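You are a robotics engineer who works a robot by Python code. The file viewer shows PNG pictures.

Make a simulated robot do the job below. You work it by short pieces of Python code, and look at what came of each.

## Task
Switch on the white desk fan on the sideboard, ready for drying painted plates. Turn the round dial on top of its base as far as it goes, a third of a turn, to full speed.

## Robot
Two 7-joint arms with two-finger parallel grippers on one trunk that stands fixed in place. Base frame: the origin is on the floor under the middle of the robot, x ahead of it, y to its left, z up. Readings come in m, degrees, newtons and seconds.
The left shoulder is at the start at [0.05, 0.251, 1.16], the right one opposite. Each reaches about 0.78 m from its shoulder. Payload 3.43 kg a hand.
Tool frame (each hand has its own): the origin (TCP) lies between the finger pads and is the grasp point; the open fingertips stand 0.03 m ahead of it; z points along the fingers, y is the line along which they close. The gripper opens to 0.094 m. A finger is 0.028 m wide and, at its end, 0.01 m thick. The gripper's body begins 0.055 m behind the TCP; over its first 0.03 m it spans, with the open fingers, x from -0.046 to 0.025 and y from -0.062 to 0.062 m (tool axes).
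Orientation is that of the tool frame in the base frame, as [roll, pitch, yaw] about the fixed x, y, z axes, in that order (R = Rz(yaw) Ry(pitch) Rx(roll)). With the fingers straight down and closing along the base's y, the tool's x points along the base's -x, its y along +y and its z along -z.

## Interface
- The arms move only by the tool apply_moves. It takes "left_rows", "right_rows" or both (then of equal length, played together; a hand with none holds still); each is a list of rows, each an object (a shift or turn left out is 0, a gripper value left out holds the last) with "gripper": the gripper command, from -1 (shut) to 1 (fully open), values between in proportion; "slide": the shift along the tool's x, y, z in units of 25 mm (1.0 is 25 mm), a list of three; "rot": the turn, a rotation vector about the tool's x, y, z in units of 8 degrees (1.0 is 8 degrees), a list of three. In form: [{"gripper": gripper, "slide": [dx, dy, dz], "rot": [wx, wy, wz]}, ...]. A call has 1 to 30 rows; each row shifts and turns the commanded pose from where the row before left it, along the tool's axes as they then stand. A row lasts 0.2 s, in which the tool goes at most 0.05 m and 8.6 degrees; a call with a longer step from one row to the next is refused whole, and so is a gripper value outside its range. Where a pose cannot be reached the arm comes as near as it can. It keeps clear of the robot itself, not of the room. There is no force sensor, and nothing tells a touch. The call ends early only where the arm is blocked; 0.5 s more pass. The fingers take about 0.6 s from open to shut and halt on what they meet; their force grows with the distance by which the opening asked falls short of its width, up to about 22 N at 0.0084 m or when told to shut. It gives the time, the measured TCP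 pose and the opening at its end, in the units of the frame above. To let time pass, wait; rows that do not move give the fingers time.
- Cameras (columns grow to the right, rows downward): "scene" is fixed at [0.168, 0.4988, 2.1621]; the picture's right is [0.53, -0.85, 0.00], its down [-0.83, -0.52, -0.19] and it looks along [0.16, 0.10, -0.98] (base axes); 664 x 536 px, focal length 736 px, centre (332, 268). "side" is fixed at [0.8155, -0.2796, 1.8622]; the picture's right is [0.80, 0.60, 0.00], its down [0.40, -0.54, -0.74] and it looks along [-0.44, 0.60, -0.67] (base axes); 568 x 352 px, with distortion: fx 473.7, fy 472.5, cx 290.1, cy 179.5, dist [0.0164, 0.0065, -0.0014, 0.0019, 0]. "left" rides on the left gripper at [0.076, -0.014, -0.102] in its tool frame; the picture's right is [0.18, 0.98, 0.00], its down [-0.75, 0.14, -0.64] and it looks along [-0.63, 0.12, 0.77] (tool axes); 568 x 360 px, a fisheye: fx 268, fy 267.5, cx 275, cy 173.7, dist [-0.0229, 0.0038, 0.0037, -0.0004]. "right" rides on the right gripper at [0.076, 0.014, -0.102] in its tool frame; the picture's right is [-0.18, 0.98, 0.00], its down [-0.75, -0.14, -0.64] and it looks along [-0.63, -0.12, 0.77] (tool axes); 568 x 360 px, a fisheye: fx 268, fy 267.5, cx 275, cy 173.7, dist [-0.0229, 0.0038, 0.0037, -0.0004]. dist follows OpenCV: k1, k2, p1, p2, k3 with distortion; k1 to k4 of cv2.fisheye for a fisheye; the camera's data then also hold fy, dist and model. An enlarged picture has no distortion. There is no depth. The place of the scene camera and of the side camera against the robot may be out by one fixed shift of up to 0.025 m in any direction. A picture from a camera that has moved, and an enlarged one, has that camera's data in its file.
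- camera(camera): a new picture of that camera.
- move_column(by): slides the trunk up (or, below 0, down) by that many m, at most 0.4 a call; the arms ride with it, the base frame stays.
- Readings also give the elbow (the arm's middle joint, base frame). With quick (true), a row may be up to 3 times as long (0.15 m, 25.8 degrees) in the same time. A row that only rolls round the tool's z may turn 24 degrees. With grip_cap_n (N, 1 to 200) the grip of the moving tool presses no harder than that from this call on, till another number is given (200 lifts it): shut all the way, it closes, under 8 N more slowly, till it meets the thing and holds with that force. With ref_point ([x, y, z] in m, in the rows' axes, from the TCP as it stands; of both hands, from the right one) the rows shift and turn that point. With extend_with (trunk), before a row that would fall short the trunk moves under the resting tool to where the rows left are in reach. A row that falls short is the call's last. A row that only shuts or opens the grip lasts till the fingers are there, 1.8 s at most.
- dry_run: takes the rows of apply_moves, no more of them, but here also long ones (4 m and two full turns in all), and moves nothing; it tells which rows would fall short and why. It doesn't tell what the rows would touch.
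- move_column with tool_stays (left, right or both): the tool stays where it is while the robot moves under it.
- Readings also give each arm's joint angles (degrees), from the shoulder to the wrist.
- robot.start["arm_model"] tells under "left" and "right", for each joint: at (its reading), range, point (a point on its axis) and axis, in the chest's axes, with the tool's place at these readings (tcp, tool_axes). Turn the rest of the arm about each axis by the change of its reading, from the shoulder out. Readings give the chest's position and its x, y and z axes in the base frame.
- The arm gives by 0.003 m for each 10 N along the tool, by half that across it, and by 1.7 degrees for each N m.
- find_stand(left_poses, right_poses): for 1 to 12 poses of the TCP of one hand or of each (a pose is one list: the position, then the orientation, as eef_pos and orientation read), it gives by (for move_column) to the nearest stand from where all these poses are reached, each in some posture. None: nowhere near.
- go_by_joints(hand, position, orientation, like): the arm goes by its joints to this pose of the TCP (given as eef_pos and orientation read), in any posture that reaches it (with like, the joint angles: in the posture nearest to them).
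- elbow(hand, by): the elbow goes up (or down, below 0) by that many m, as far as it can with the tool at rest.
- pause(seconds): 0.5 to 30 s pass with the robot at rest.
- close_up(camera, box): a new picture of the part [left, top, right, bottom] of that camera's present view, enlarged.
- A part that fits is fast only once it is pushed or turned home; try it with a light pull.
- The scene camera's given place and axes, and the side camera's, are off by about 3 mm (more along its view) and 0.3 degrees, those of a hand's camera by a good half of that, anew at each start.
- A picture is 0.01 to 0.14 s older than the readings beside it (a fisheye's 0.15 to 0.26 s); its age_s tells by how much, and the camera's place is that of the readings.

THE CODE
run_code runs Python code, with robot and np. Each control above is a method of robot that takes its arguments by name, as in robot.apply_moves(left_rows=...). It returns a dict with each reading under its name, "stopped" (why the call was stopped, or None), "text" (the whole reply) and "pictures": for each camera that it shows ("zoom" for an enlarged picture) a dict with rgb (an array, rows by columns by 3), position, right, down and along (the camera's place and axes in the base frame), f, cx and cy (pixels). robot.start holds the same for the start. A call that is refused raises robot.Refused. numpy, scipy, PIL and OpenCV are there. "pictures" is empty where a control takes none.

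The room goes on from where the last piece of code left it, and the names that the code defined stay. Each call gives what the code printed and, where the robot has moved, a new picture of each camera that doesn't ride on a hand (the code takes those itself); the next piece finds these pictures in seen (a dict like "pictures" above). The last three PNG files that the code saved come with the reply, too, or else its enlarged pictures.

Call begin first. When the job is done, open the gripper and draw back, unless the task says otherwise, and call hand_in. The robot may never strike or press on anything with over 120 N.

Request:
begin()

```text
The code runs in /workdir/runs/start0.
time_s: 0.0
left_eef_pos: [0.2588, 0.3098, 1.1793]
left_orientation: [179.9, 0.1, 180.0]
left_finger_gap: 0.0942
left_joint angles: [4.9, 119.0, 31.5, 126.1, -44.9, 98.1, -133.3]
left_elbow: [0.0528, 0.5023, 1.3149]
right_eef_pos: [0.338, 0.0531, 1.1532]
right_orientation: [-180.0, 0.0, 180.0]
right_finger_gap: 0.0942
right_joint angles: [124.9, 0.3, -92.5, 85.7, -55.0, 90.6, -95.2]
right_elbow: [0.293, -0.2347, 1.3288]
trunk travel left (down, up): [-0.375, 0.057]
chest position: [-0.0008, 0.0001, 1.1605]
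chest axes: [[1.0, -0.0002, 0.0], [0.0002, 1.0, 0.0], [0.0, 0.0, 1.0]]
at 0 s; pictures: scene, side
```

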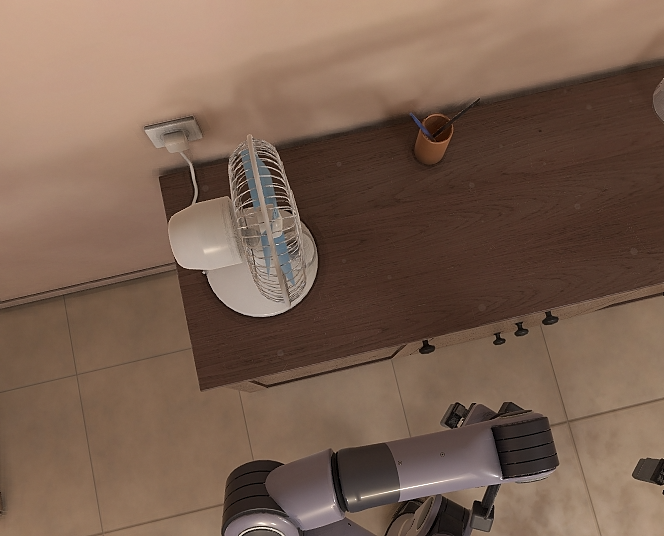

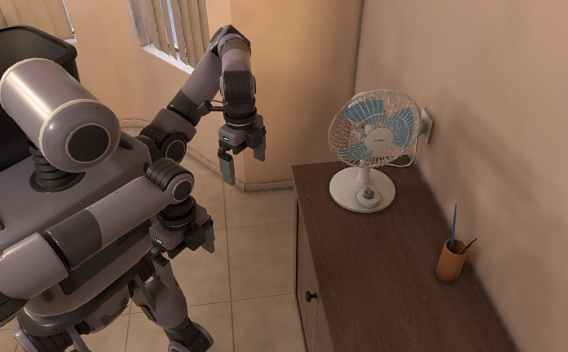

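```python
import json
print({k:v for k,v in robot.start.items() if k not in ('pictures','text')})
from PIL import Image
def save(p,name):
    Image.fromarray(np.asarray(p['rgb']).astype('uint8')).save(name)
def info(p): print({k:v for k,v in p.items() if k!='rgb'}, np.asarray(p['rgb']).shape)
for k,p in robot.start['pictures'].items(): info(p)
z1=robot.close_up(camera='side',box=[320,140,420,220])['pictures']['zoom']; save(z1,'z1.png'); info(z1)
z2=robot.close_up(camera='side',box=[300,70,460,230])['pictures']['zoom']; save(z2,'z2.png'); info(z2)
z3=robot.close_up(camera='scene',box=[150,120,350,330])['pictures']['zoom']; save(z3,'z3.png'); info(z3)
```

```text
{'stopped': None, 'time_s': 0.0, 'left_eef_pos': [0.2588, 0.3098, 1.1793], 'left_orientation': [179.9, 0.1, 180.0], 'left_finger_gap': 0.0942, 'left_joint angles': [4.9, 119.0, 31.5, 126.1, -44.9, 98.1, -133.3], 'left_elbow': [0.0528, 0.5023, 1.3149], 'right_eef_pos': [0.338, 0.0531, 1.1532], 'right_orientation': [-180.0, 0.0, 180.0], 'right_finger_gap': 0.0942, 'right_joint angles': [124.9, 0.3, -92.5, 85.7, -55.0, 90.6, -95.2], 'right_elbow': [0.293, -0.2347, 1.3288], 'trunk travel left (down, up)': [-0.375, 0.057], 'chest position': [-0.0008, 0.0001, 1.1605], 'chest axes': [[1.0, -0.0002, 0.0], [0.0002, 1.0, 0.0], [0.0, 0.0, 1.0]], 'arm_model': {'left': {'at': [4.89, 118.99, 31.47, 126.14, -44.92, 98.07, -133.27], 'range': [[-66.0, 170.0], [-23.0, 147.0], [-147.0, 147.0], [2.0, 144.0], [-164.0, 164.0], [-115.0, 115.0], [-172.0, 172.0]], 'point': [[0.05, 0.1867, 0.0], [0.05, 0.2511, 0.0], [0.0463, 0.3292, 0.0431], [0.0539, 0.5064, 0.1543], [0.1254, 0.4511, 0.1813], [0.2584, 0.3101, 0.209], [0.2585, 0.3101, 0.154]], 'axis': [[0.0, -1.0, 0.0], [0.9964, 0.0, 0.0853], [0.0413, -0.8747, -0.4829], [0.5838, 0.4134, -0.6988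], [-0.6792, 0.7203, -0.1413], [0.7275, 0.6861, 0.0003], [-0.0008, 0.0004, 1.0]], 'slides': [False, False, False, False, False, False, False], 'tcp': [0.2586, 0.31, 0.019], 'tool_axes': [[-1.0, -0.0008, -0.0008], [-0.0008, 1.0, -0.0004], [0.0008, -0.0004, -1.0]]}, 'right': {'at': [124.89, 0.3, -92.5, 85.67, -55.05, 90.56, -95.21], 'range': [[-66.0, 170.0], [-23.0, 147.0], [-147.0, 147.0], [2.0, 144.0], [-164.0, 164.0], [-115.0, 115.0], [-172.0, 172.0]], 'point': [[0.05, -0.1867, 0.0], [0.05, -0.2511, 0.0], [0.1232, -0.2516, 0.0511], [0.2947, -0.2327, 0.1696], [0.3194, -0.1426, 0.182], [0.3372, 0.0524, 0.1841], [0.3373, 0.0525, 0.1291]], 'axis': [[0.0, -1.0, 0.0], [0.5721, 0.0, -0.8202], [0.8202, -0.0053, 0.572], [-0.5713, 0.0437, 0.8196], [0.0912, 0.9958, 0.0105], [-0.9958, 0.0912, -0.0001], [0.0001, 0.0007, -1.0]], 'slides': [False, False, False, False, False, False, False], 'tcp': [0.3373, 0.0526, -0.0059], 'tool_axes': [[-1.0, 0.0003, -0.0001], [0.0003, 1.0, 0.0007], [0.0001, 0.0007, -1.0]]}}}
{'position': array([0.168 , 0.4988, 2.1621]), 'right': array([ 0.5292, -0.8485,  0.    ]), 'down': array([-0.8326, -0.5192, -0.193 ]), 'along': array([ 0.1637,  0.1021, -0.9812]), 'f': 736.3, 'cx': 332.0, 'cy': 268.0, 'age_s': 0.055} (536, 664, 3)
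{'position': array([0.2607, 0.0667, 1.2543]), 'right': array([0.1839, 0.9829, 0.0013]), 'down': array([ 0.7529, -0.1417,  0.6427]), 'along': array([ 0.6319, -0.1172, -0.7661]), 'f': 268.0, 'cx': 275.0, 'cy': 173.7, 'fy': 267.5, 'dist': array([-0.0229,  0.0038,  0.0037, -0.0004]), 'model': 'fisheye', 'age_s': 0.173} (360, 568, 3)
{'position': array([0.1833, 0.2976, 1.2807]), 'right': array([-1.858e-01,  9.826e-01,  7.000e-04]), 'down': array([0.7537, 0.142 , 0.6418]), 'along': array([ 0.6305,  0.1198, -0.7669]), 'f': 268.0, 'cx': 275.0, 'cy': 173.7, 'fy': 267.5, 'dist': array([-0.0229,  0.0038,  0.0037, -0.0004]), 'model': 'fisheye', 'age_s': 0.159} (360, 568, 3)
{'position': array([ 0.8155, -0.2796,  1.8622]), 'right': array([0.8022, 0.597 , 0.    ]), 'down': array([ 0.3984, -0.5353, -0.7448]), 'along': array([-0.4447,  0.5975, -0.6673]), 'f': 473.7, 'cx': 290.1, 'cy': 179.5, 'fy': 472.5, 'dist': array([ 0.0164,  0.0065, -0.0014,  0.0019,  0.    ]), 'model': 'radial', 'age_s': 0.057} (352, 568, 3)
{'position': array([ 0.8155, -0.2796,  1.8622]), 'right': array([0.8022, 0.597 , 0.    ]), 'down': array([ 0.3984, -0.5353, -0.7448]), 'along': array([-0.4447,  0.5975, -0.6673]), 'f': 2075.4, 'cx': -65.1, 'cy': 173.1, 'age_s': 0.057} (351, 568, 3)
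{'position': array([ 0.8155, -0.2796,  1.8622]), 'right': array([0.8022, 0.597 , 0.    ]), 'down': array([ 0.3984, -0.5353, -0.7448]), 'along': array([-0.4447,  0.5975, -0.6673]), 'f': 1038.2, 'cx': 87.7, 'cy': 239.9, 'age_s': 0.057} (351, 568, 3)
{'position': array([0.168 , 0.4988, 2.1621]), 'right': array([ 0.5292, -0.8485,  0.    ]), 'down': array([-0.8326, -0.5192, -0.193 ]), 'along': array([ 0.1637,  0.1021, -0.9812]), 'f': 1879.4, 'cx': 541.3, 'cy': 377.8, 'age_s': 0.055} (536, 664, 3)
at 0 s; pictures: z1.png, z2.png, z3.png
```

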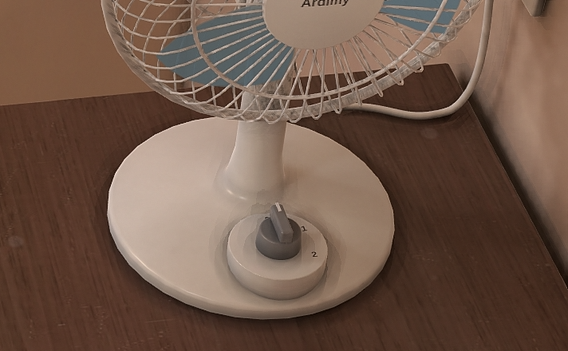

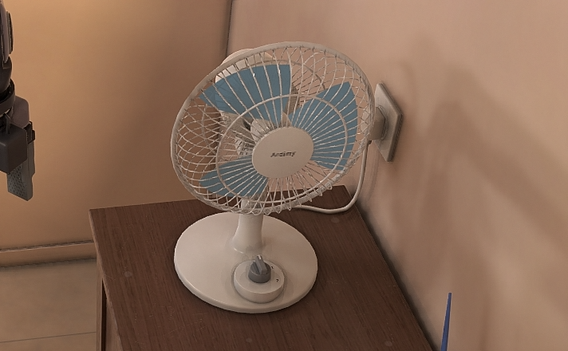

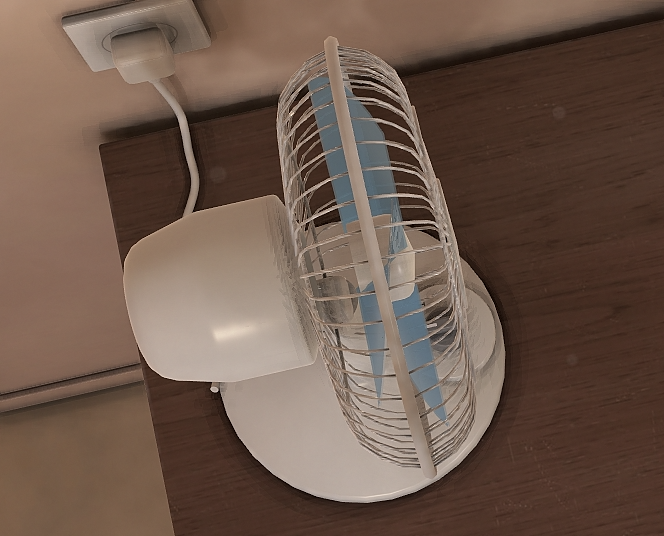

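```python
import cv2
def ray(p,u,v):
    f=p['f']; fy=p.get('fy',f)
    if 'dist' in p and p.get('model')=='fisheye':
        K=np.array([[f,0,p['cx']],[0,fy,p['cy']],[0,0,1.]])
        x,y=cv2.fisheye.undistortPoints(np.array([[[u,v]]],float),K,np.array(p['dist'],float)).ravel()
    elif 'dist' in p:
        K=np.array([[f,0,p['cx']],[0,fy,p['cy']],[0,0,1.]])
        x,y=cv2.undistortPoints(np.array([[[u,v]]],float),K,np.array(p['dist'],float)).ravel()
    else:
        x=(u-p['cx'])/f; y=(v-p['cy'])/fy
    d=np.array(p['along'])+x*np.array(p['right'])+y*np.array(p['down'])
    return np.array(p['position'],float), d/np.linalg.norm(d)
def proj(p,P):
    P=np.atleast_2d(np.array(P,float))-np.array(p['position'])
    C=np.stack([P@np.array(p['right']),P@np.array(p['down']),P@np.array(p['along'])],1)
    f=p['f']; fy=p.get('fy',f)
    K=np.array([[f,0,p['cx']],[0,fy,p['cy']],[0,0,1.]])
    if 'dist' in p and p.get('model')=='fisheye':
        uv,_=cv2.fisheye.projectPoints(C.reshape(-1,1,3),np.zeros(3),np.zeros(3),K,np.array(p['dist'],float))
    elif 'dist' in p:
        uv,_=cv2.projectPoints(C.reshape(-1,1,3),np.zeros(3),np.zeros(3),K,np.array(p['dist'],float))
    else:
        uv=np.stack([f*C[:,0]/C[:,2]+p['cx'],fy*C[:,1]/C[:,2]+p['cy']],1)
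    return uv.reshape(-1,2)
def tri(*obs):
    A=np.zeros((3,3)); b=np.zeros(3); rs=[]
    for p,u,v in obs:
        o,d=ray(p,u,v); M=np.eye(3)-np.outer(d,d); A+=M; b+=M@o; rs.append((o,M))
    X=np.linalg.solve(A,b)
    return X,[round(float(np.linalg.norm(M@(X-o))),4) for o,M in rs]
def onz(p,u,v,z):
    o,d=ray(p,u,v); return o+d*(z-o[2])/d[2]
S=robot.start['pictures']['scene']; D=robot.start['pictures']['side']
np.set_printoptions(precision=4,suppress=True)
print('back corner',tri((z3,99,145),(z1,448,64)))
print('front corner',tri((S,200,390),(z2,89,209)))
print('spot',tri((z3,219,174),(z1,429,133)))
print('spot2',tri((S,281,353),(z1,15,242)))
print('cup top',tri((S,436,128),(D,455,247)))
print('pencil',tri((S,410,113),(D,456,204)))
z4=robot.close_up(camera='side',box=[345,175,391,213])['pictures']['zoom']; save(z4,'z1.png'); info(z4)
z5=robot.close_up(camera='scene',box=[250,200,340,300])['pictures']['zoom']; save(z5,'z2.png'); info(z5)
l=robot.camera(camera='left')['pictures']['left']; save(l,'z3.png')
```

```text
back corner (array([0.3684, 1.0152, 0.8107]), [0.0006, 0.0006])
front corner (array([0.0746, 0.722 , 0.8113]), [0.0016, 0.0016])
spot (array([0.3964, 0.9249, 0.8142]), [0.0008, 0.0008])
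spot2 (array([0.2091, 0.6341, 0.8137]), [0.0006, 0.0006])
cup top (array([0.6846, 0.6033, 0.9267]), [0.0026, 0.0026])
pencil (array([0.645 , 0.6452, 1.0239]), [0.0011, 0.0011])
{'position': array([ 0.8155, -0.2796,  1.8622]), 'right': array([0.8022, 0.597 , 0.    ]), 'down': array([ 0.3984, -0.5353, -0.7448]), 'along': array([-0.4447,  0.5975, -0.6673]), 'f': 4368.4, 'cx': -433.5, 'cy': 41.2, 'age_s': 0.057} (351, 568, 3)
{'position': array([0.168 , 0.4988, 2.1621]), 'right': array([ 0.5292, -0.8485,  0.    ]), 'down': array([-0.8326, -0.5192, -0.193 ]), 'along': array([ 0.1637,  0.1021, -0.9812]), 'f': 3946.7, 'cx': 530.3, 'cy': 364.5, 'age_s': 0.055} (536, 664, 3)
at 0 s; pictures: z1.png, z2.png, z3.png
```

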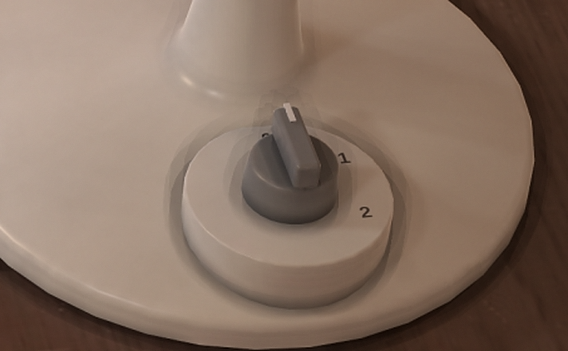

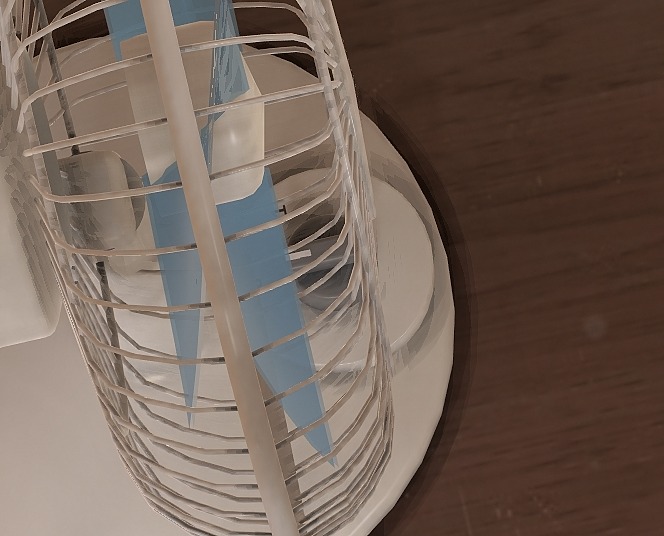

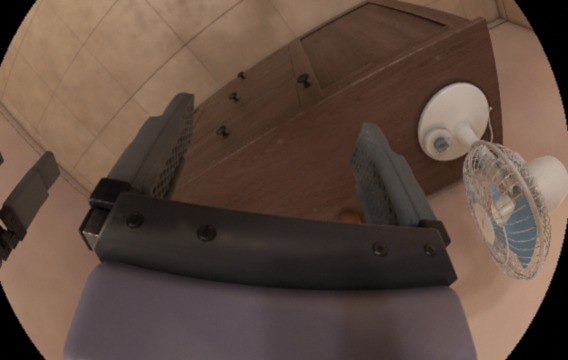

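```python
print('mark inner end', tri((z4,293,121),(z5,311,254)))
print('mark outer end', tri((z4,286,104),(z5,289,258)))
print('1', tri((z4,345,158),(z5,283,210)))
z6=robot.close_up(camera='left',box=[400,70,560,290])['pictures']['zoom']; save(z6,'z1.png'); info(z6)
z7=robot.close_up(camera='left',box=[410,115,470,170])['pictures']['zoom']; save(z7,'z2.png'); info(z7)
z8=robot.close_up(camera='right',box=[0,0,568,360])['pictures']['zoom']; 
r=robot.camera(camera='right')['pictures']['right']; save(r,'z3.png')
```

```text
mark inner end (array([0.3756, 0.7145, 0.8769]), [0.0, 0.0])
mark outer end (array([0.3702, 0.7197, 0.8778]), [0.0003, 0.0003])
1 (array([0.3874, 0.7351, 0.8512]), [0.0002, 0.0002])
{'position': array([0.1833, 0.2976, 1.2807]), 'right': array([-0.1858,  0.9826,  0.0007]), 'down': array([0.7537, 0.142 , 0.6418]), 'along': array([ 0.6305,  0.1198, -0.7669]), 'f': 132.4, 'cx': 283.8, 'cy': 283.8, 'age_s': 0.159} (568, 568, 3)
{'position': array([0.1833, 0.2976, 1.2807]), 'right': array([-0.1858,  0.9826,  0.0007]), 'down': array([0.7537, 0.142 , 0.6418]), 'along': array([ 0.6305,  0.1198, -0.7669]), 'f': 1529.6, 'cx': -848.8, 'cy': 509.1, 'age_s': 0.159} (568, 568, 3)
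at 0 s; pictures: z1.png, z2.png, z3.png
```

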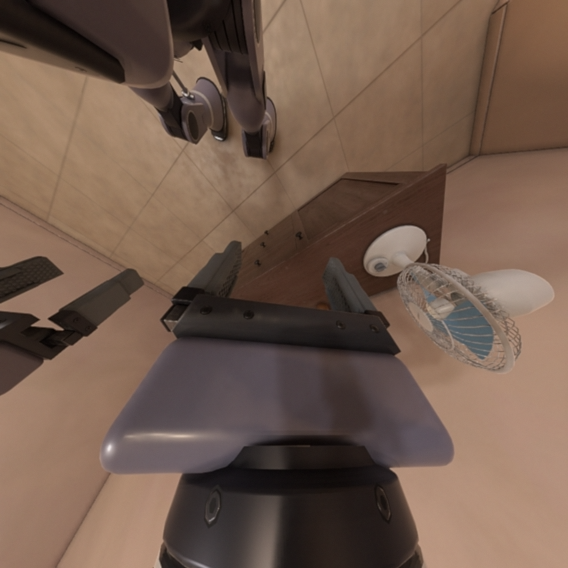

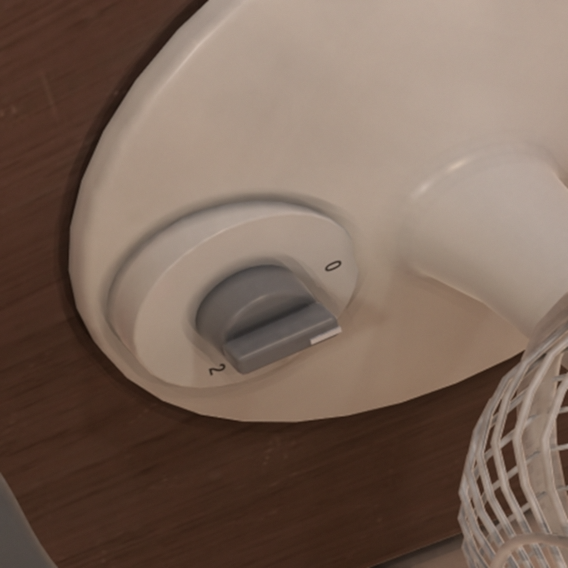

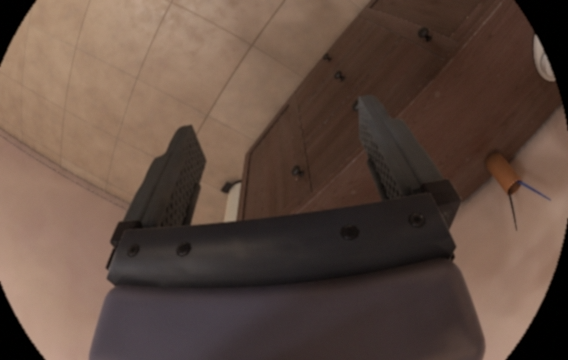

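```python
Pin=tri((z4,293,121),(z5,311,254))[0]; Pout=tri((z4,286,104),(z5,289,258))[0]
print(proj(z7,[Pin,Pout]))
print('3cam', tri((z4,293,121),(z5,311,254),(z7,311,342)), tri((z4,286,104),(z5,289,258),(z7,341,329)))
print('2', tri((z4,366,212),(z7,217,369)))
for nm,uv in dict(inn=(311,342),out=(341,329),zero=(333,266),two=(217,369)).items():
    print(nm, onz(z7,*uv,0.877), onz(z7,*uv,0.851))
for nm,uv in dict(one=(345,158),two=(366,212),zero=(267,137),L=(183,195),R=(393,200),F=(290,266)).items():
    print(nm, onz(z4,*uv,0.851))
for nm,uv in dict(a=(271,110),b=(297,104),c=(321,163),d=(296,170)).items():
    print(nm, onz(z4,*uv,0.877))
for nm,uv in dict(L=(250,165),R=(339,168),F=(295,200)).items():
    print(nm, onz(z4,*uv,0.864))
# base
for nm,uv in dict(L=(108,200),R=(394,220),F=(260,312),B=(215,119)).items():
    print('base',nm, onz(z1,*uv,0.825))
z9=robot.close_up(camera='left',box=[450,135,555,285])['pictures']['zoom']; save(z9,'z1.png'); info(z9)
z10=robot.close_up(camera='left',box=[455,135,525,205])['pictures']['zoom']; save(z10,'z2.png'); info(z10)
z11=robot.close_up(camera='side',box=[322,85,430,175])['pictures']['zoom']; save(z11,'z3.png'); info(z11)
```

```text
[[339.8077 334.0522]
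 [367.9955 323.9617]]
3cam (array([0.3775, 0.7123, 0.8767]), [0.0022, 0.0029, 0.0047]) (array([0.3718, 0.7179, 0.8771]), [0.0022, 0.0024, 0.0042])
2 (array([0.4075, 0.7099, 0.8542]), [0.0023, 0.0023])
inn [0.3799 0.7075 0.877 ] [0.3925 0.7339 0.851 ]
out [0.3738 0.7135 0.877 ] [0.386  0.7403 0.851 ]
zero [0.354  0.6957 0.877 ] [0.365  0.7214 0.851 ]
two [0.3946 0.6848 0.877 ] [0.4083 0.7097 0.851 ]
one [0.3872 0.7351 0.851 ]
two [0.4056 0.7162 0.851 ]
zero [0.3609 0.7284 0.851 ]
L [0.3526 0.687  0.851 ]
R [0.41   0.7267 0.851 ]
F [0.398  0.6789 0.851 ]
a [0.3671 0.7148 0.877 ]
b [0.3726 0.7225 0.877 ]
c [0.3931 0.7022 0.877 ]
d [0.3881 0.6944 0.877 ]
L [0.3691 0.7002 0.864 ]
R [0.3935 0.7166 0.864 ]
F [0.3894 0.6945 0.864 ]
base L [0.2446 0.7015 0.825 ]
base R [0.424  0.8081 0.825 ]
base F [0.3926 0.668  0.825 ]
base B [0.2603 0.8283 0.825 ]
{'position': array([0.1833, 0.2976, 1.2807]), 'right': array([-0.1858,  0.9826,  0.0007]), 'down': array([0.7537, 0.142 , 0.6418]), 'along': array([ 0.6305,  0.1198, -0.7669]), 'f': 237.0, 'cx': 59.5, 'cy': 59.5, 'age_s': 0.159} (568, 568, 3)
{'position': array([0.1833, 0.2976, 1.2807]), 'right': array([-0.1858,  0.9826,  0.0007]), 'down': array([0.7537, 0.142 , 0.6418]), 'along': array([ 0.6305,  0.1198, -0.7669]), 'f': 943.5, 'cx': -759.8, 'cy': 304.0, 'age_s': 0.159} (568, 568, 3)
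{'position': array([ 0.8155, -0.2796,  1.8622]), 'right': array([0.8022, 0.597 , 0.    ]), 'down': array([ 0.3984, -0.5353, -0.7448]), 'along': array([-0.4447,  0.5975, -0.6673]), 'f': 1846.2, 'cx': -49.8, 'cy': 368.4, 'age_s': 0.057} (351, 568, 3)
at 0 s; pictures: z1.png, z2.png, z3.png
```

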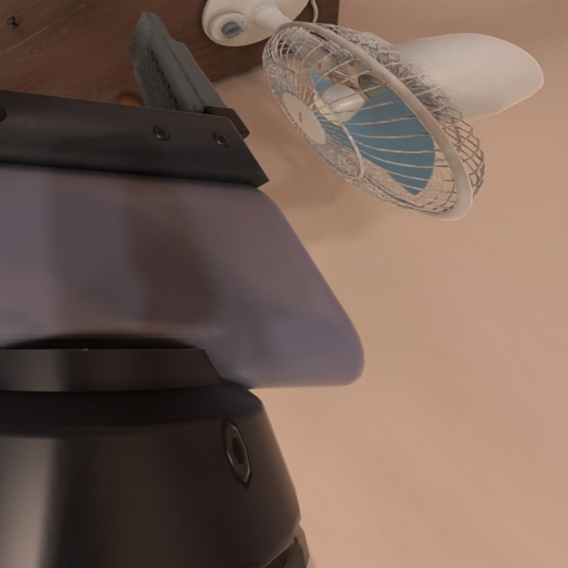

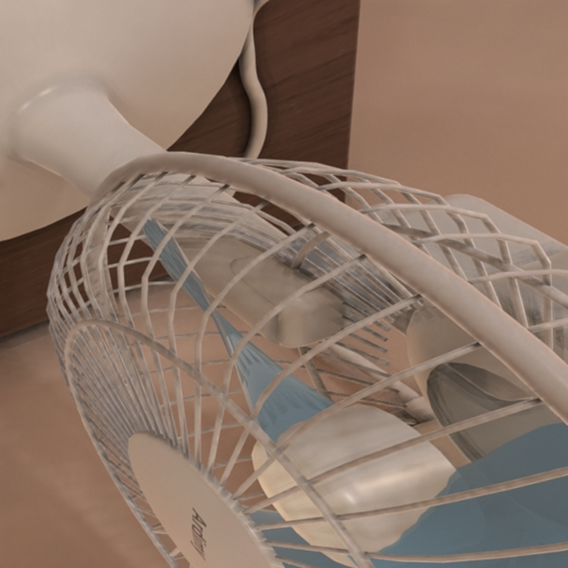

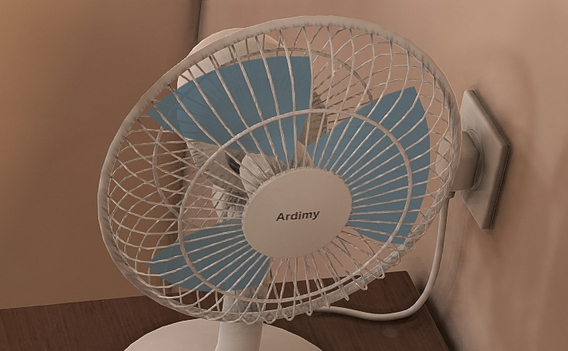

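```python
print('logo',tri((z11,298,215),(z10,199,535)))
from scipy.optimize import least_squares
# rim points
rim_side=[(102,210),(115,145),(150,97),(215,50),(275,26),(325,20),(380,32),(430,68),(455,130),(450,185),(115,258),(150,293),(200,315)]
rim_scene=[(331,42),(341,110),(358,195),(375,275),(395,360),(415,430),(429,473)]
rim_left=[(190,163),(280,187),(370,240),(470,310),(560,390),(130,172)]
def circ(x,n=400):
    c=x[:3]; az,el,r=x[3:6]
    nrm=np.array([np.cos(az)*np.cos(el),np.sin(az)*np.cos(el),np.sin(el)])
    a=np.cross([0,0,1],nrm); a/=np.linalg.norm(a); b=np.cross(nrm,a)
    t=np.linspace(0,2*np.pi,n)
    return c+r*(np.outer(np.cos(t),a)+np.outer(np.sin(t),b))
def res(x):
    C=circ(x,2000); out=[]
    for p,pts in ((z11,rim_side),(z3,rim_scene),(z10,rim_left)):
        for u,v in pts:
            o,d=ray(p,u,v); W=C-o; W=W-np.outer(W@d,d); out.append(np.linalg.norm(W,axis=1).min())
    return np.array(out)
s=least_squares(res,[0.35,0.74,1.08,-0.8,0.0,0.12],x_scale=[.01,.01,.01,.1,.1,.01],diff_step=1e-3)
print(s.x,np.degrees(s.x[3:5]),res(s.x))
rim=s.x
```

```text
logo (array([0.3949, 0.6915, 1.0774]), [0.0044, 0.0044])
[ 0.3608  0.7293  1.0777 -0.7375 -0.0627  0.1326] [-42.2557  -3.5951] [0.0005 0.0025 0.0027 0.0021 0.0027 0.0021 0.0014 0.0044 0.0022 0.0041
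 0.0007 0.0006 0.0029 0.0001 0.0017 0.0001 0.0021 0.0042 0.0049 0.0058
 0.0049 0.0046 0.0043 0.003  0.0025 0.0048]
at 0 s; pictures: none, as the robot has not moved
```

```python
from scipy.spatial.transform import Rotation as Rot
def R_of(rpy): return Rot.from_euler('xyz',rpy,degrees=True).as_matrix()
def rpy_of(R): return Rot.from_matrix(R).as_euler('xyz',degrees=True)
def Rtool(az,tilt,camtop=True):
    # az: world azimuth of the direction from the dial to the hand; tilt from vertical
    a=np.radians(az); t=np.radians(tilt)
    h=np.array([np.cos(a),np.sin(a),0]); up=np.array([0,0,1.])
    z=-(h*np.sin(t)+up*np.cos(t))
    x=up*np.sin(t)-h*np.cos(t)
    if not camtop: x=-x
    return np.stack([x,np.cross(z,x),z],1)
K=np.array([0.383,0.705,0.872])
for camtop in (True,False):
  for tilt in (45,60,75,85):
    for azs in ((-45,-75,-105),(-45,-105,-165),(-30,-60,-90)):
        poses=[]
        for az in azs:
            R=Rtool(az,tilt,camtop); poses.append(list(K-R[:,2]*0.018)+list(rpy_of(R)))
        r=robot.find_stand(left_poses=[[float(v) for v in p] for p in poses])
        print(camtop,tilt,azs,r['text'][:200])
za=robot.close_up(camera='side',box=[190,60,300,200])['pictures']['zoom']; save(za,'z1.png')
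zb=robot.close_up(camera='side',box=[130,180,240,290])['pictures']['zoom']; save(zb,'z2.png')
zc=robot.close_up(camera='scene',box=[380,380,580,536])['pictures']['zoom']; save(zc,'z3.png')
```

```text
True 45 (-45, -75, -105) by: None
True 45 (-45, -105, -165) by: None
True 45 (-30, -60, -90) by: None
True 60 (-45, -75, -105) by: None
True 60 (-45, -105, -165) by: None
True 60 (-30, -60, -90) by: None
True 75 (-45, -75, -105) by: None
True 75 (-45, -105, -165) by: None
True 75 (-30, -60, -90) by: None
True 85 (-45, -75, -105) by: None
True 85 (-45, -105, -165) by: None
True 85 (-30, -60, -90) by: None
False 45 (-45, -75, -105) by: None
False 45 (-45, -105, -165) by: None
False 45 (-30, -60, -90) by: None
False 60 (-45, -75, -105) by: None
False 60 (-45, -105, -165) by: None
False 60 (-30, -60, -90) by: None
False 75 (-45, -75, -105) by: None
False 75 (-45, -105, -165) by: None
False 75 (-30, -60, -90) by: None
False 85 (-45, -75, -105) by: None
False 85 (-45, -105, -165) by: None
False 85 (-30, -60, -90) by: None
at 0 s; pictures: scene, side, z1.png, z2.png, z3.png
```

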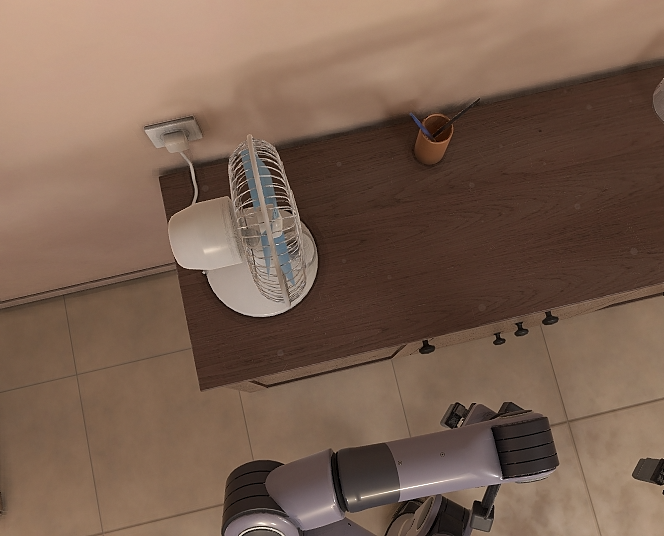

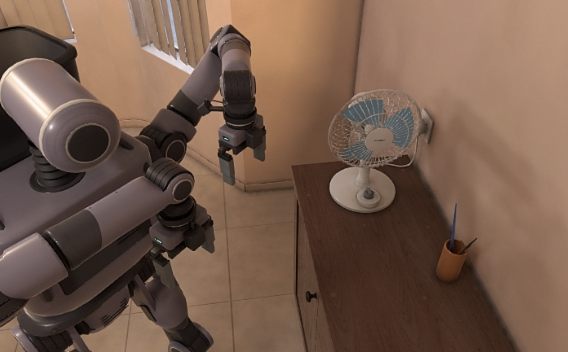

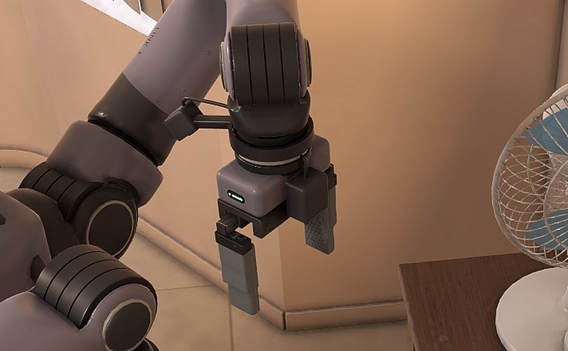

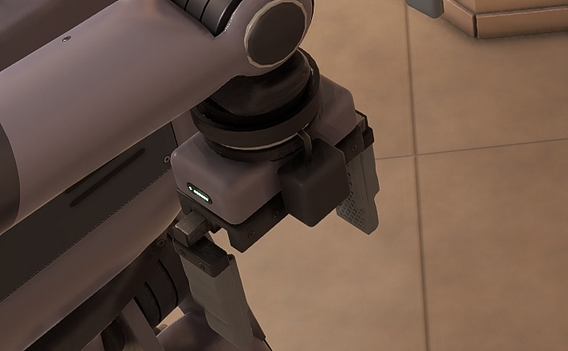

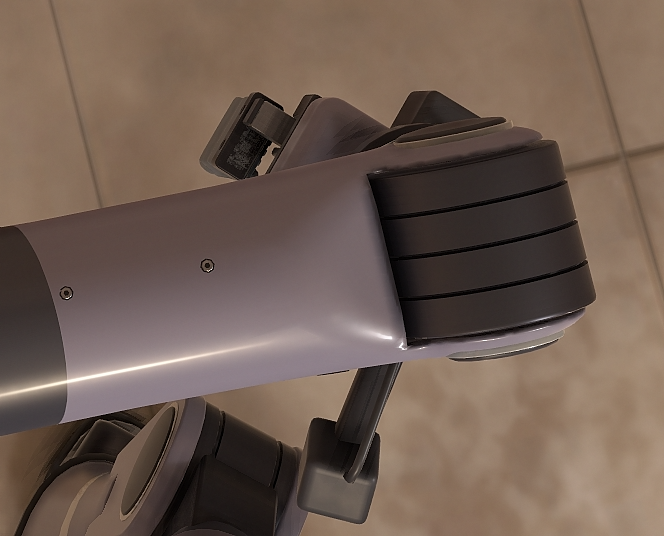

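```python
import time
AM=robot.start['arm_model']['left']
at=np.array(AM['at']); rng=np.array(AM['range']); PT=np.array(AM['point']); AX=np.array(AM['axis']); AX/=np.linalg.norm(AX,axis=1)[:,None]
T0=np.array(AM['tcp']); R0=np.array(AM['tool_axes']).T
def fk(q,chest):
    R=np.eye(3); t=np.zeros(3); pts=[]
    for i in range(7):
        pts.append(R@PT[i]+t+chest)
        Ri=Rot.from_rotvec(AX[i]*np.radians(q[i]-at[i])).as_matrix()
        t=R@(PT[i]-Ri@PT[i])+t; R=R@Ri
    return R@T0+t+chest, R@R0, np.array(pts)
ch=np.array(robot.start['chest position'])
print(fk(robot.start['left_joint angles'],ch))
for e in (2,10,20,30):
    q=at.copy(); q[3]=e; p=fk(q,ch)[2]; print(e,np.linalg.norm(p[5]-p[1]))
t0=time.time()
for camtop in (True,False):
  for tilt in (30,45,60,75):
    out=[]
    for az in (-50,-60,-70,-90,-120,-150):
        R=Rtool(az,tilt,camtop); pose=list(K-R[:,2]*0.018)+list(rpy_of(R))
        r=robot.find_stand(left_poses=[[float(v) for v in pose]])
        out.append((az,r.get('by')))
    print(camtop,tilt,out)
print(time.time()-t0, r)
```

```text
(array([0.2578, 0.3101, 1.1798]), array([[-1.    , -0.0005,  0.0011],
       [-0.0005,  1.    , -0.0005],
       [-0.0011, -0.0005, -1.    ]]), array([[0.0492, 0.1868, 1.1605],
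       [0.0492, 0.2512, 1.1605],
       [0.0455, 0.3293, 1.2036],
       [0.0531, 0.5065, 1.3149],
       [0.1246, 0.4512, 1.3419],
       [0.2576, 0.3102, 1.3698],
       [0.2577, 0.3102, 1.3148]]))
2 0.5862757942297836
10 0.5869211936130185
20 0.5837089260750802
30 0.5760555076877176
True 30 [(-50, -0.1), (-60, -0.1), (-70, -0.1), (-90, -0.1), (-120, 0.0), (-150, -0.1)]
True 45 [(-50, -0.1), (-60, -0.1), (-70, -0.1), (-90, 0.0), (-120, 0.0), (-150, 0.0)]
True 60 [(-50, -0.2), (-60, -0.2), (-70, -0.2), (-90, 0.0), (-120, 0.0), (-150, 0.0)]
True 75 [(-50, -0.2), (-60, -0.2), (-70, -0.2), (-90, -0.1), (-120, 0.0), (-150, 0.0)]
False 30 [(-50, -0.1), (-60, -0.1), (-70, -0.1), (-90, -0.1), (-120, 0.0), (-150, -0.1)]
False 45 [(-50, -0.1), (-60, -0.1), (-70, -0.1), (-90, 0.0), (-120, 0.0), (-150, 0.0)]
False 60 [(-50, -0.2), (-60, -0.2), (-70, -0.2), (-90, 0.0), (-120, 0.0), (-150, 0.0)]
False 75 [(-50, -0.2), (-60, -0.2), (-70, -0.2), (-90, -0.1), (-120, 0.0), (-150, 0.0)]
2.7134318351745605 {'stopped': None, 'text': 'by: 0.0', 'by': 0.0, 'pictures': {}}
at 0 s; pictures: scene, side
```

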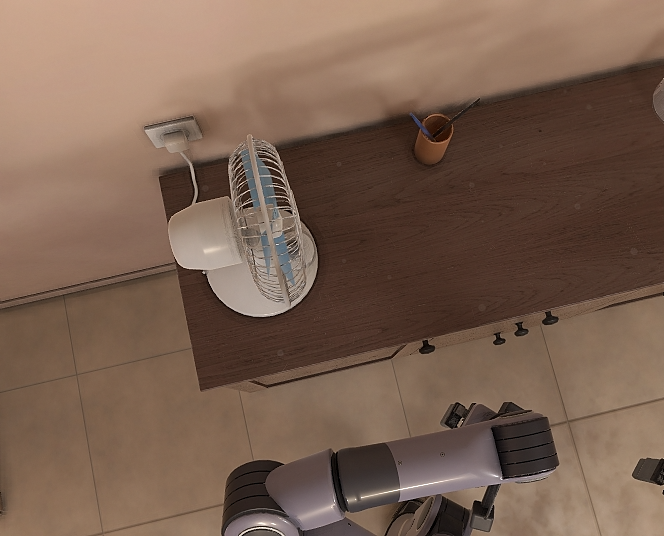

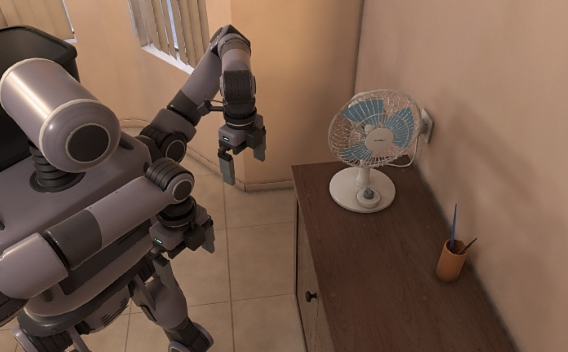

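```python
def box_pts(x0,x1,y0,y1,z0,z1,st=0.006):
    g=[np.linspace(a,b,max(2,int(abs(b-a)/st)+2)) for a,b in ((x0,x1),(y0,y1),(z0,z1))]
    return np.stack(np.meshgrid(*g),-1).reshape(-1,3)
def hand_pts(gap):
    P={}
    P['fing']=np.vstack([box_pts(-.014,.014,s*gap/2,s*(gap/2+.011),-0.01,.03) for s in(1,-1)]+[box_pts(-.016,.016,s*gap/2,s*(gap/2+.018),-0.055,-.01) for s in(1,-1)])
    P['body']=box_pts(-.027,.027,-.058,.058,-.11,-.055)
    P['box']=box_pts(-.048,-.02,-.02,.02,-.105,-.055)
    t=np.linspace(0,2*np.pi,30); P['wrist']=np.array([[.043*np.cos(a),.043*np.sin(a),z] for a in t for z in np.linspace(-.235,-.11,15)])
    P['cam']=np.vstack([box_pts(.06,.105,-.036,.004,-.135,-.092),box_pts(.03,.08,-.025,0,-.145,-.115)])
    return P
FA=np.radians(-44); fdir=np.array([np.cos(FA),np.sin(FA),0]); ldir=np.array([-fdir[1],fdir[0],0])
CC=np.array([0.362,0.726,1.077])
prof=np.array([(0,.056),(.04,.054),(.085,.048),(.11,.039),(.127,.024),(.137,0.004),(.137,-.004),(.127,-.024),(.11,-.04),(0,-.05)])
pp=np.vstack([np.linspace(prof[i],prof[i+1],20) for i in range(len(prof)-1)])
from matplotlib.path import Path
def cage_d(W):
    V=W-CC; d=V@fdir; r=np.linalg.norm(V-np.outer(d,fdir),axis=1); Q=np.stack([r,d],1)
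    dist=np.linalg.norm(Q[:,None]-pp[None],axis=2).min(1)
    ins=Path(prof).contains_points(Q)
    return np.where(ins,-dist,dist)
def grasp_pose(K,az,tilt,camtop,zlow,ahead=0.004):
    # lowest fingertip corner at height zlow, 'ahead' m past the knob's axis
    R=Rtool(az,tilt,camtop); c=np.array([-.014 if camtop else .014,0,.03])
    h=np.array([np.cos(np.radians(az)),np.sin(np.radians(az)),0])
    return np.array([K[0],K[1],zlow])-h*ahead-R@c, R
for camtop in (True,False):
  for tilt in (40,50,60,70,80):
    s=''
    for az in (-55,-75,-95,-105,-115,-135,-165):
        p,R=grasp_pose(K,az,tilt,camtop,0.854)
        H=hand_pts(0.045); ds={k:cage_d(v@R.T+p).min() for k,v in H.items()}; k=min(ds,key=ds.get)
        s+=f' {az}:{ds[k]*1000:.0f}({k})'
    low=min((v@R.T+p)[:,2].min() for k,v in H.items() if k!='fing')
    print(camtop,tilt,s,'low %.3f'%low)
```

```text
Traceback (most recent call last):
  File "code8", line 17, in <module>
    from matplotlib.path import Path
ModuleNotFoundError: No module named 'matplotlib'
at 0 s; pictures: none, as the robot has not moved
```

```python
from scipy.spatial import cKDTree, Delaunay
_tree=cKDTree(pp); _del=Delaunay(prof)
def cage_d(W):
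    V=W-CC; d=V@fdir; r=np.linalg.norm(V-np.outer(d,fdir),axis=1); Q=np.stack([r,d],1)
    dist=_tree.query(Q)[0]
    return np.where(_del.find_simplex(Q)>=0,-dist,dist)
def grasp_pose(K,az,tilt,camtop,zlow,ahead=0.004):
    R=Rtool(az,tilt,camtop); c=np.array([-.014 if camtop else .014,0,.03])
    h=np.array([np.cos(np.radians(az)),np.sin(np.radians(az)),0])
    return np.array([K[0],K[1],zlow])-h*ahead-R@c, R
for camtop in (True,False):
  for tilt in (40,50,60,70,80):
    s=''
    for az in (-55,-75,-95,-105,-115,-135,-165):
        p,R=grasp_pose(K,az,tilt,camtop,0.854)
        H=hand_pts(0.045); ds={k:cage_d(v@R.T+p).min() for k,v in H.items()}; k=min(ds,key=ds.get)
        s+=f' {az}:{ds[k]*1000:.0f}({k})'
    low=min((v@R.T+p)[:,2].min() for k,v in H.items() if k!='fing')
    print(camtop,tilt,s,'low %.3f'%low)
```

```text
True 40  -55:-44(cam) -75:-48(cam) -95:-50(cam) -105:-50(cam) -115:-51(cam) -135:-50(cam) -165:-51(cam) low 0.897
True 50  -55:-15(cam) -75:-28(cam) -95:-41(cam) -105:-46(cam) -115:-48(cam) -135:-48(cam) -165:-49(cam) low 0.883
True 60  -55:15(cam) -75:-2(cam) -95:-20(cam) -105:-29(cam) -115:-38(cam) -135:-45(cam) -165:-46(cam) low 0.867
True 70  -55:43(cam) -75:26(cam) -95:4(cam) -105:-8(cam) -115:-19(cam) -135:-35(cam) -165:-38(cam) low 0.851
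True 80  -55:61(fing) -75:53(cam) -95:30(cam) -105:19(cam) -115:7(cam) -135:-9(cam) -165:-10(cam) low 0.835
False 40  -55:-1(box) -75:-7(box) -95:-14(box) -105:-18(box) -115:-23(box) -135:-39(wrist) -165:-44(wrist) low 0.889
False 50  -55:15(box) -75:8(box) -95:1(box) -105:-3(box) -115:-9(box) -135:-25(box) -165:-32(box) low 0.863
False 60  -55:32(box) -75:25(box) -95:15(box) -105:10(box) -115:6(box) -135:-5(box) -165:-11(box) low 0.836
False 70  -55:50(box) -75:42(box) -95:31(box) -105:25(box) -115:21(box) -135:10(box) -165:6(box) low 0.810
False 80  -55:61(fing) -75:59(fing) -95:48(box) -105:42(box) -115:37(box) -135:26(box) -165:22(box) low 0.786
at 0 s; pictures: none, as the robot has not moved
```

```python
from scipy.spatial.transform import Slerp
st=dict(robot.start)
def upd(r):
    for k,v in r.items():
        if k not in('pictures','text'): st[k]=v
    return r
def cur(): return np.array(st['left_eef_pos'],float), R_of(st['left_orientation'])
def rows_for(poses,start=None,grip=None):
    p,R=start or cur(); rows=[]
    for p2,R2 in poses:
        row={'slide':[float(v) for v in R.T@(p2-p)/0.025],'rot':[float(v) for v in np.degrees(Rot.from_matrix(R.T@R2).as_rotvec())/8]}
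        if grip is not None: row['gripper']=grip
        rows.append(row); p,R=p2,R2
    return rows
def interp(a,b,ds=0.02,da=6):
    n=int(np.ceil(max(np.linalg.norm(b[0]-a[0])/ds,np.degrees(Rot.from_matrix(a[1].T@b[1]).magnitude())/da,1)))
    sl=Slerp([0,1],Rot.from_matrix([a[1],b[1]]))
    return [(a[0]+(b[0]-a[0])*k/n,sl(k/n).as_matrix()) for k in range(1,n+1)]
def show():
    print({k:st[k] for k in ('stopped','time_s','left_eef_pos','left_orientation','left_finger_gap','left_joint angles','left_elbow','chest position')})
r=upd(robot.move_column(by=-0.12)); print(r['text'])
Rv=Rtool(-80,40,False); pv=np.array([0.415,0.545,1.0])
path=interp(cur(),(pv,Rv)); print(len(path))
for p,R in path[::3]+path[-1:]:
    H=np.vstack(list(hand_pts(0.094).values()))@R.T+p; print(p,round(cage_d(H).min(),3),round(H[:,2].min(),3))
print(robot.dry_run(left_rows=rows_for(path))['text'])
```

```text
time_s: 2.0
left_eef_pos: [0.2584, 0.3101, 1.0591]
left_orientation: [179.9, 0.2, 180.0]
left_finger_gap: 0.0942
left_joint angles: [4.9, 119.1, 31.7, 126.0, -44.8, 98.2, -133.3]
left_elbow: [0.0523, 0.5041, 1.1933]
right_eef_pos: [0.3376, 0.0528, 1.0345]
right_orientation: [179.9, 0.0, 180.0]
right_finger_gap: 0.0942
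right_joint angles: [125.0, 0.3, -92.5, 85.6, -54.9, 90.6, -95.3]
right_elbow: [0.2945, -0.235, 1.2062]
trunk travel left (down, up): [-0.255, 0.177]
chest position: [0.0, -0.0006, 1.0391]
chest axes: [[1.0, 0.0, 0.0001], [0.0, 1.0, 0.0], [-0.0001, 0.0, 1.0]]
18
[0.2671 0.3231 1.0558] 0.23 1.023
[0.2932 0.3623 1.046 ] 0.192 1.008
[0.3193 0.4014 1.0361] 0.16 0.995
[0.3454 0.4406 1.0263] 0.13 0.984
[0.3715 0.4798 1.0164] 0.106 0.976
[0.3976 0.5189 1.0066] 0.088 0.971
[0.415 0.545 1.   ] 0.079 0.968
every row is in reach
at 2 s; pictures: scene, side
```

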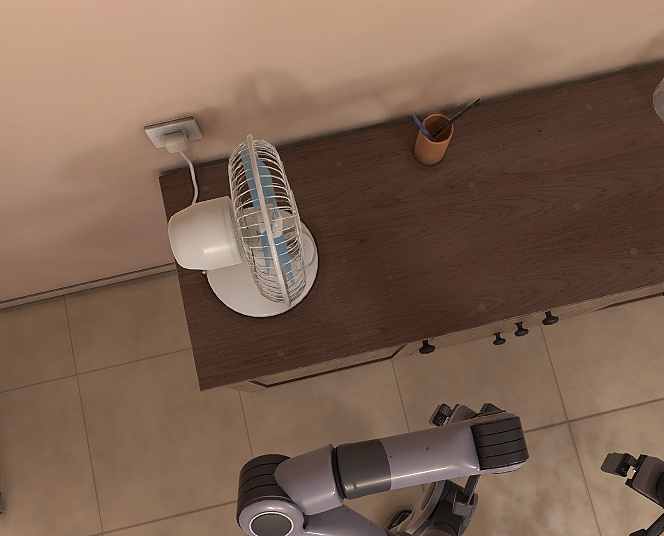

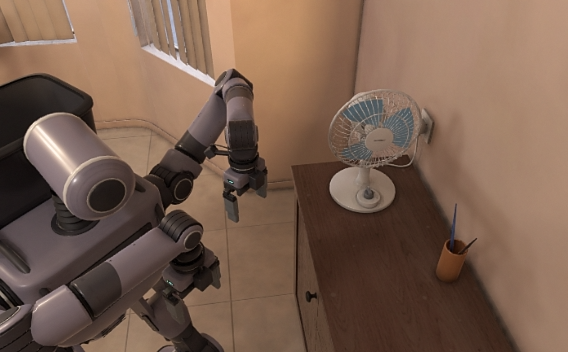

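```python
r=upd(robot.apply_moves(left_rows=rows_for(path))); show()
print(pv,rpy_of(Rv))
def look(name='z1.png'):
    p=robot.camera(camera='left')['pictures']['left']; save(p,name); return p
def zoom_at(cam,full,P,half,name):
    u,v=proj(full,P)[0]; h,w=np.asarray(full['rgb']).shape[:2]
    b=[int(max(0,u-half)),int(max(0,v-half)),int(min(w,u+half)),int(min(h,v+half))]
    z=robot.close_up(camera=cam,box=b)['pictures']['zoom']; save(z,name); return z
robot.pause(seconds=0.5)
A=look(); Az=zoom_at('left',A,[0.383,0.705,0.86],40,'z2.png'); info(Az)
```

```text
{'stopped': None, 'time_s': 6.1, 'left_eef_pos': [0.414, 0.5434, 0.9985], 'left_orientation': [179.8, 40.0, -80.1], 'left_finger_gap': 0.0942, 'left_joint angles': [-26.3, 133.7, 13.7, 92.0, -87.1, 89.9, -62.8], 'left_elbow': [0.1576, 0.4631, 1.2183], 'chest position': [-0.0001, -0.0007, 1.0389]}
[0.415 0.545 1.   ] [-180.   40.  -80.]
{'position': array([0.4512, 0.4246, 1.0275]), 'right': array([-0.9441, -0.3089, -0.115 ]), 'down': array([-0.1641,  0.1381,  0.9767]), 'along': array([-0.2858,  0.941 , -0.1811]), 'f': 1615.1, 'cx': 304.5, 'cy': 896.7, 'age_s': 0.166} (568, 568, 3)
at 7 s; pictures: scene, side, z1.png, z2.png
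```

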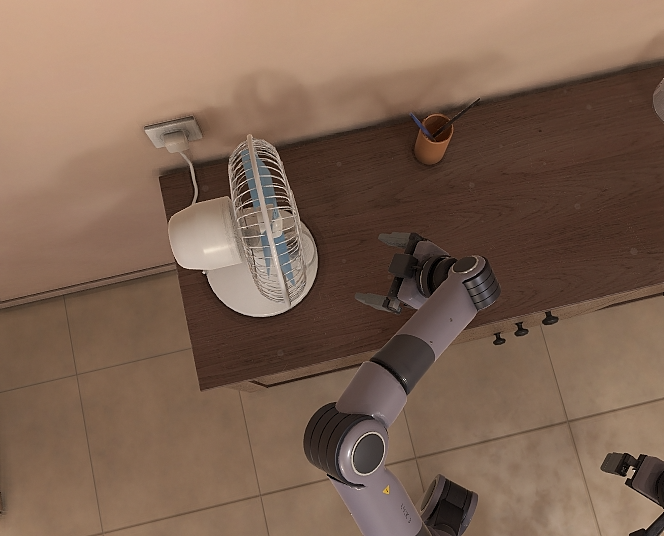

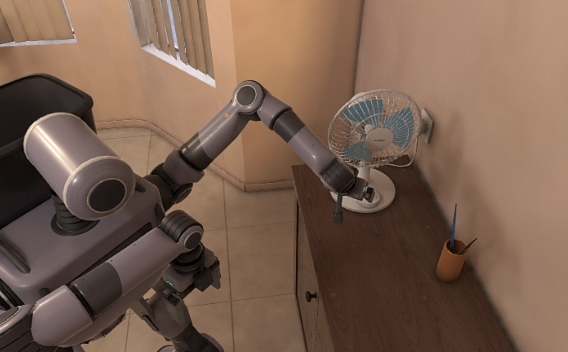

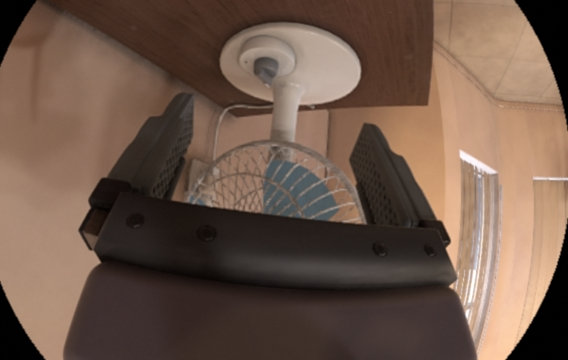

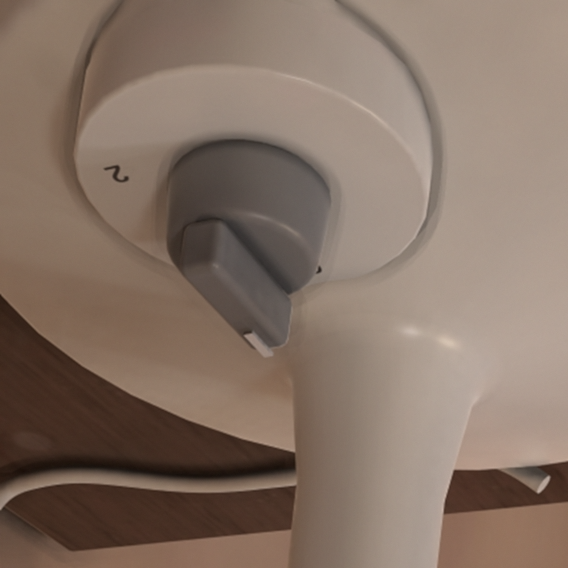

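```python
def hv(az): return np.array([np.cos(np.radians(az)),np.sin(np.radians(az)),0])
def check(path,gap=0.094):
    HP=np.vstack(list(hand_pts(gap).values()))
    c=min(cage_d(HP@R.T+p).min() for p,R in path); z=min((HP@R.T+p)[:,2].min() for p,R in path)
    return round(c,4),round(z,4)
def go(p,R,ds=0.015,da=5,grip=None,minc=0.03,gap=0.094,settle=True):
    path=interp(cur(),(np.array(p,float),R),ds,da); c=check(path,gap); print('clear',c,len(path))
    assert c[0]>minc and c[1]>0.825
    rows=rows_for(path,grip=grip); d=robot.dry_run(left_rows=rows)['text']
    assert 'every row is in reach' in d, d
    upd(robot.apply_moves(left_rows=rows)); upd(robot.pause(seconds=0.5)); show()
    p2,R2=cur(); print('err',p2-p,np.degrees(Rot.from_matrix(R.T@R2).as_rotvec()))
K0=np.array([0.383,0.705,0.0])
go(K0+hv(-112)*0.125+[0,0,0.93],Rtool(-112,42,False))
B=look(); Bz=zoom_at('left',B,[0.383,0.705,0.86],45,'z1.png')
go(K0+hv(-65)*0.10+[0,0,0.925],Rtool(-62,42,False))
C=look('z3.png'); Cz=zoom_at('left',C,[0.383,0.705,0.86],50,'z2.png')
```

```text
clear (np.float64(0.0379), np.float64(0.8983)) 8
{'stopped': None, 'time_s': 9.0, 'left_eef_pos': [0.3377, 0.5913, 0.9299], 'left_orientation': [179.7, 41.9, -112.3], 'left_finger_gap': 0.0942, 'left_joint angles': [16.4, 120.7, -31.1, 119.8, -114.7, 66.5, -80.2], 'left_elbow': [0.0275, 0.5128, 1.1799], 'chest position': [0.0, -0.0006, 1.0389]}
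err [ 0.0015  0.0022 -0.0001] [-0.0995  0.0994  0.2234]
clear (np.float64(0.0368), np.float64(0.8933)) 11
{'stopped': None, 'time_s': 12.2, 'left_eef_pos': [0.4235, 0.614, 0.9259], 'left_orientation': [-179.8, 41.8, -61.8], 'left_finger_gap': 0.0942, 'left_joint angles': [-48.1, 130.8, 19.4, 70.5, -88.1, 89.8, -57.7], 'left_elbow': [0.2105, 0.4716, 1.1581], 'chest position': [-0.0006, -0.0004, 1.0388]}
err [-0.0018 -0.0004  0.0009] [ 0.0664  0.1997 -0.1492]
at 12 s; pictures: scene, side, z1.png, z3.png, z2.png
```

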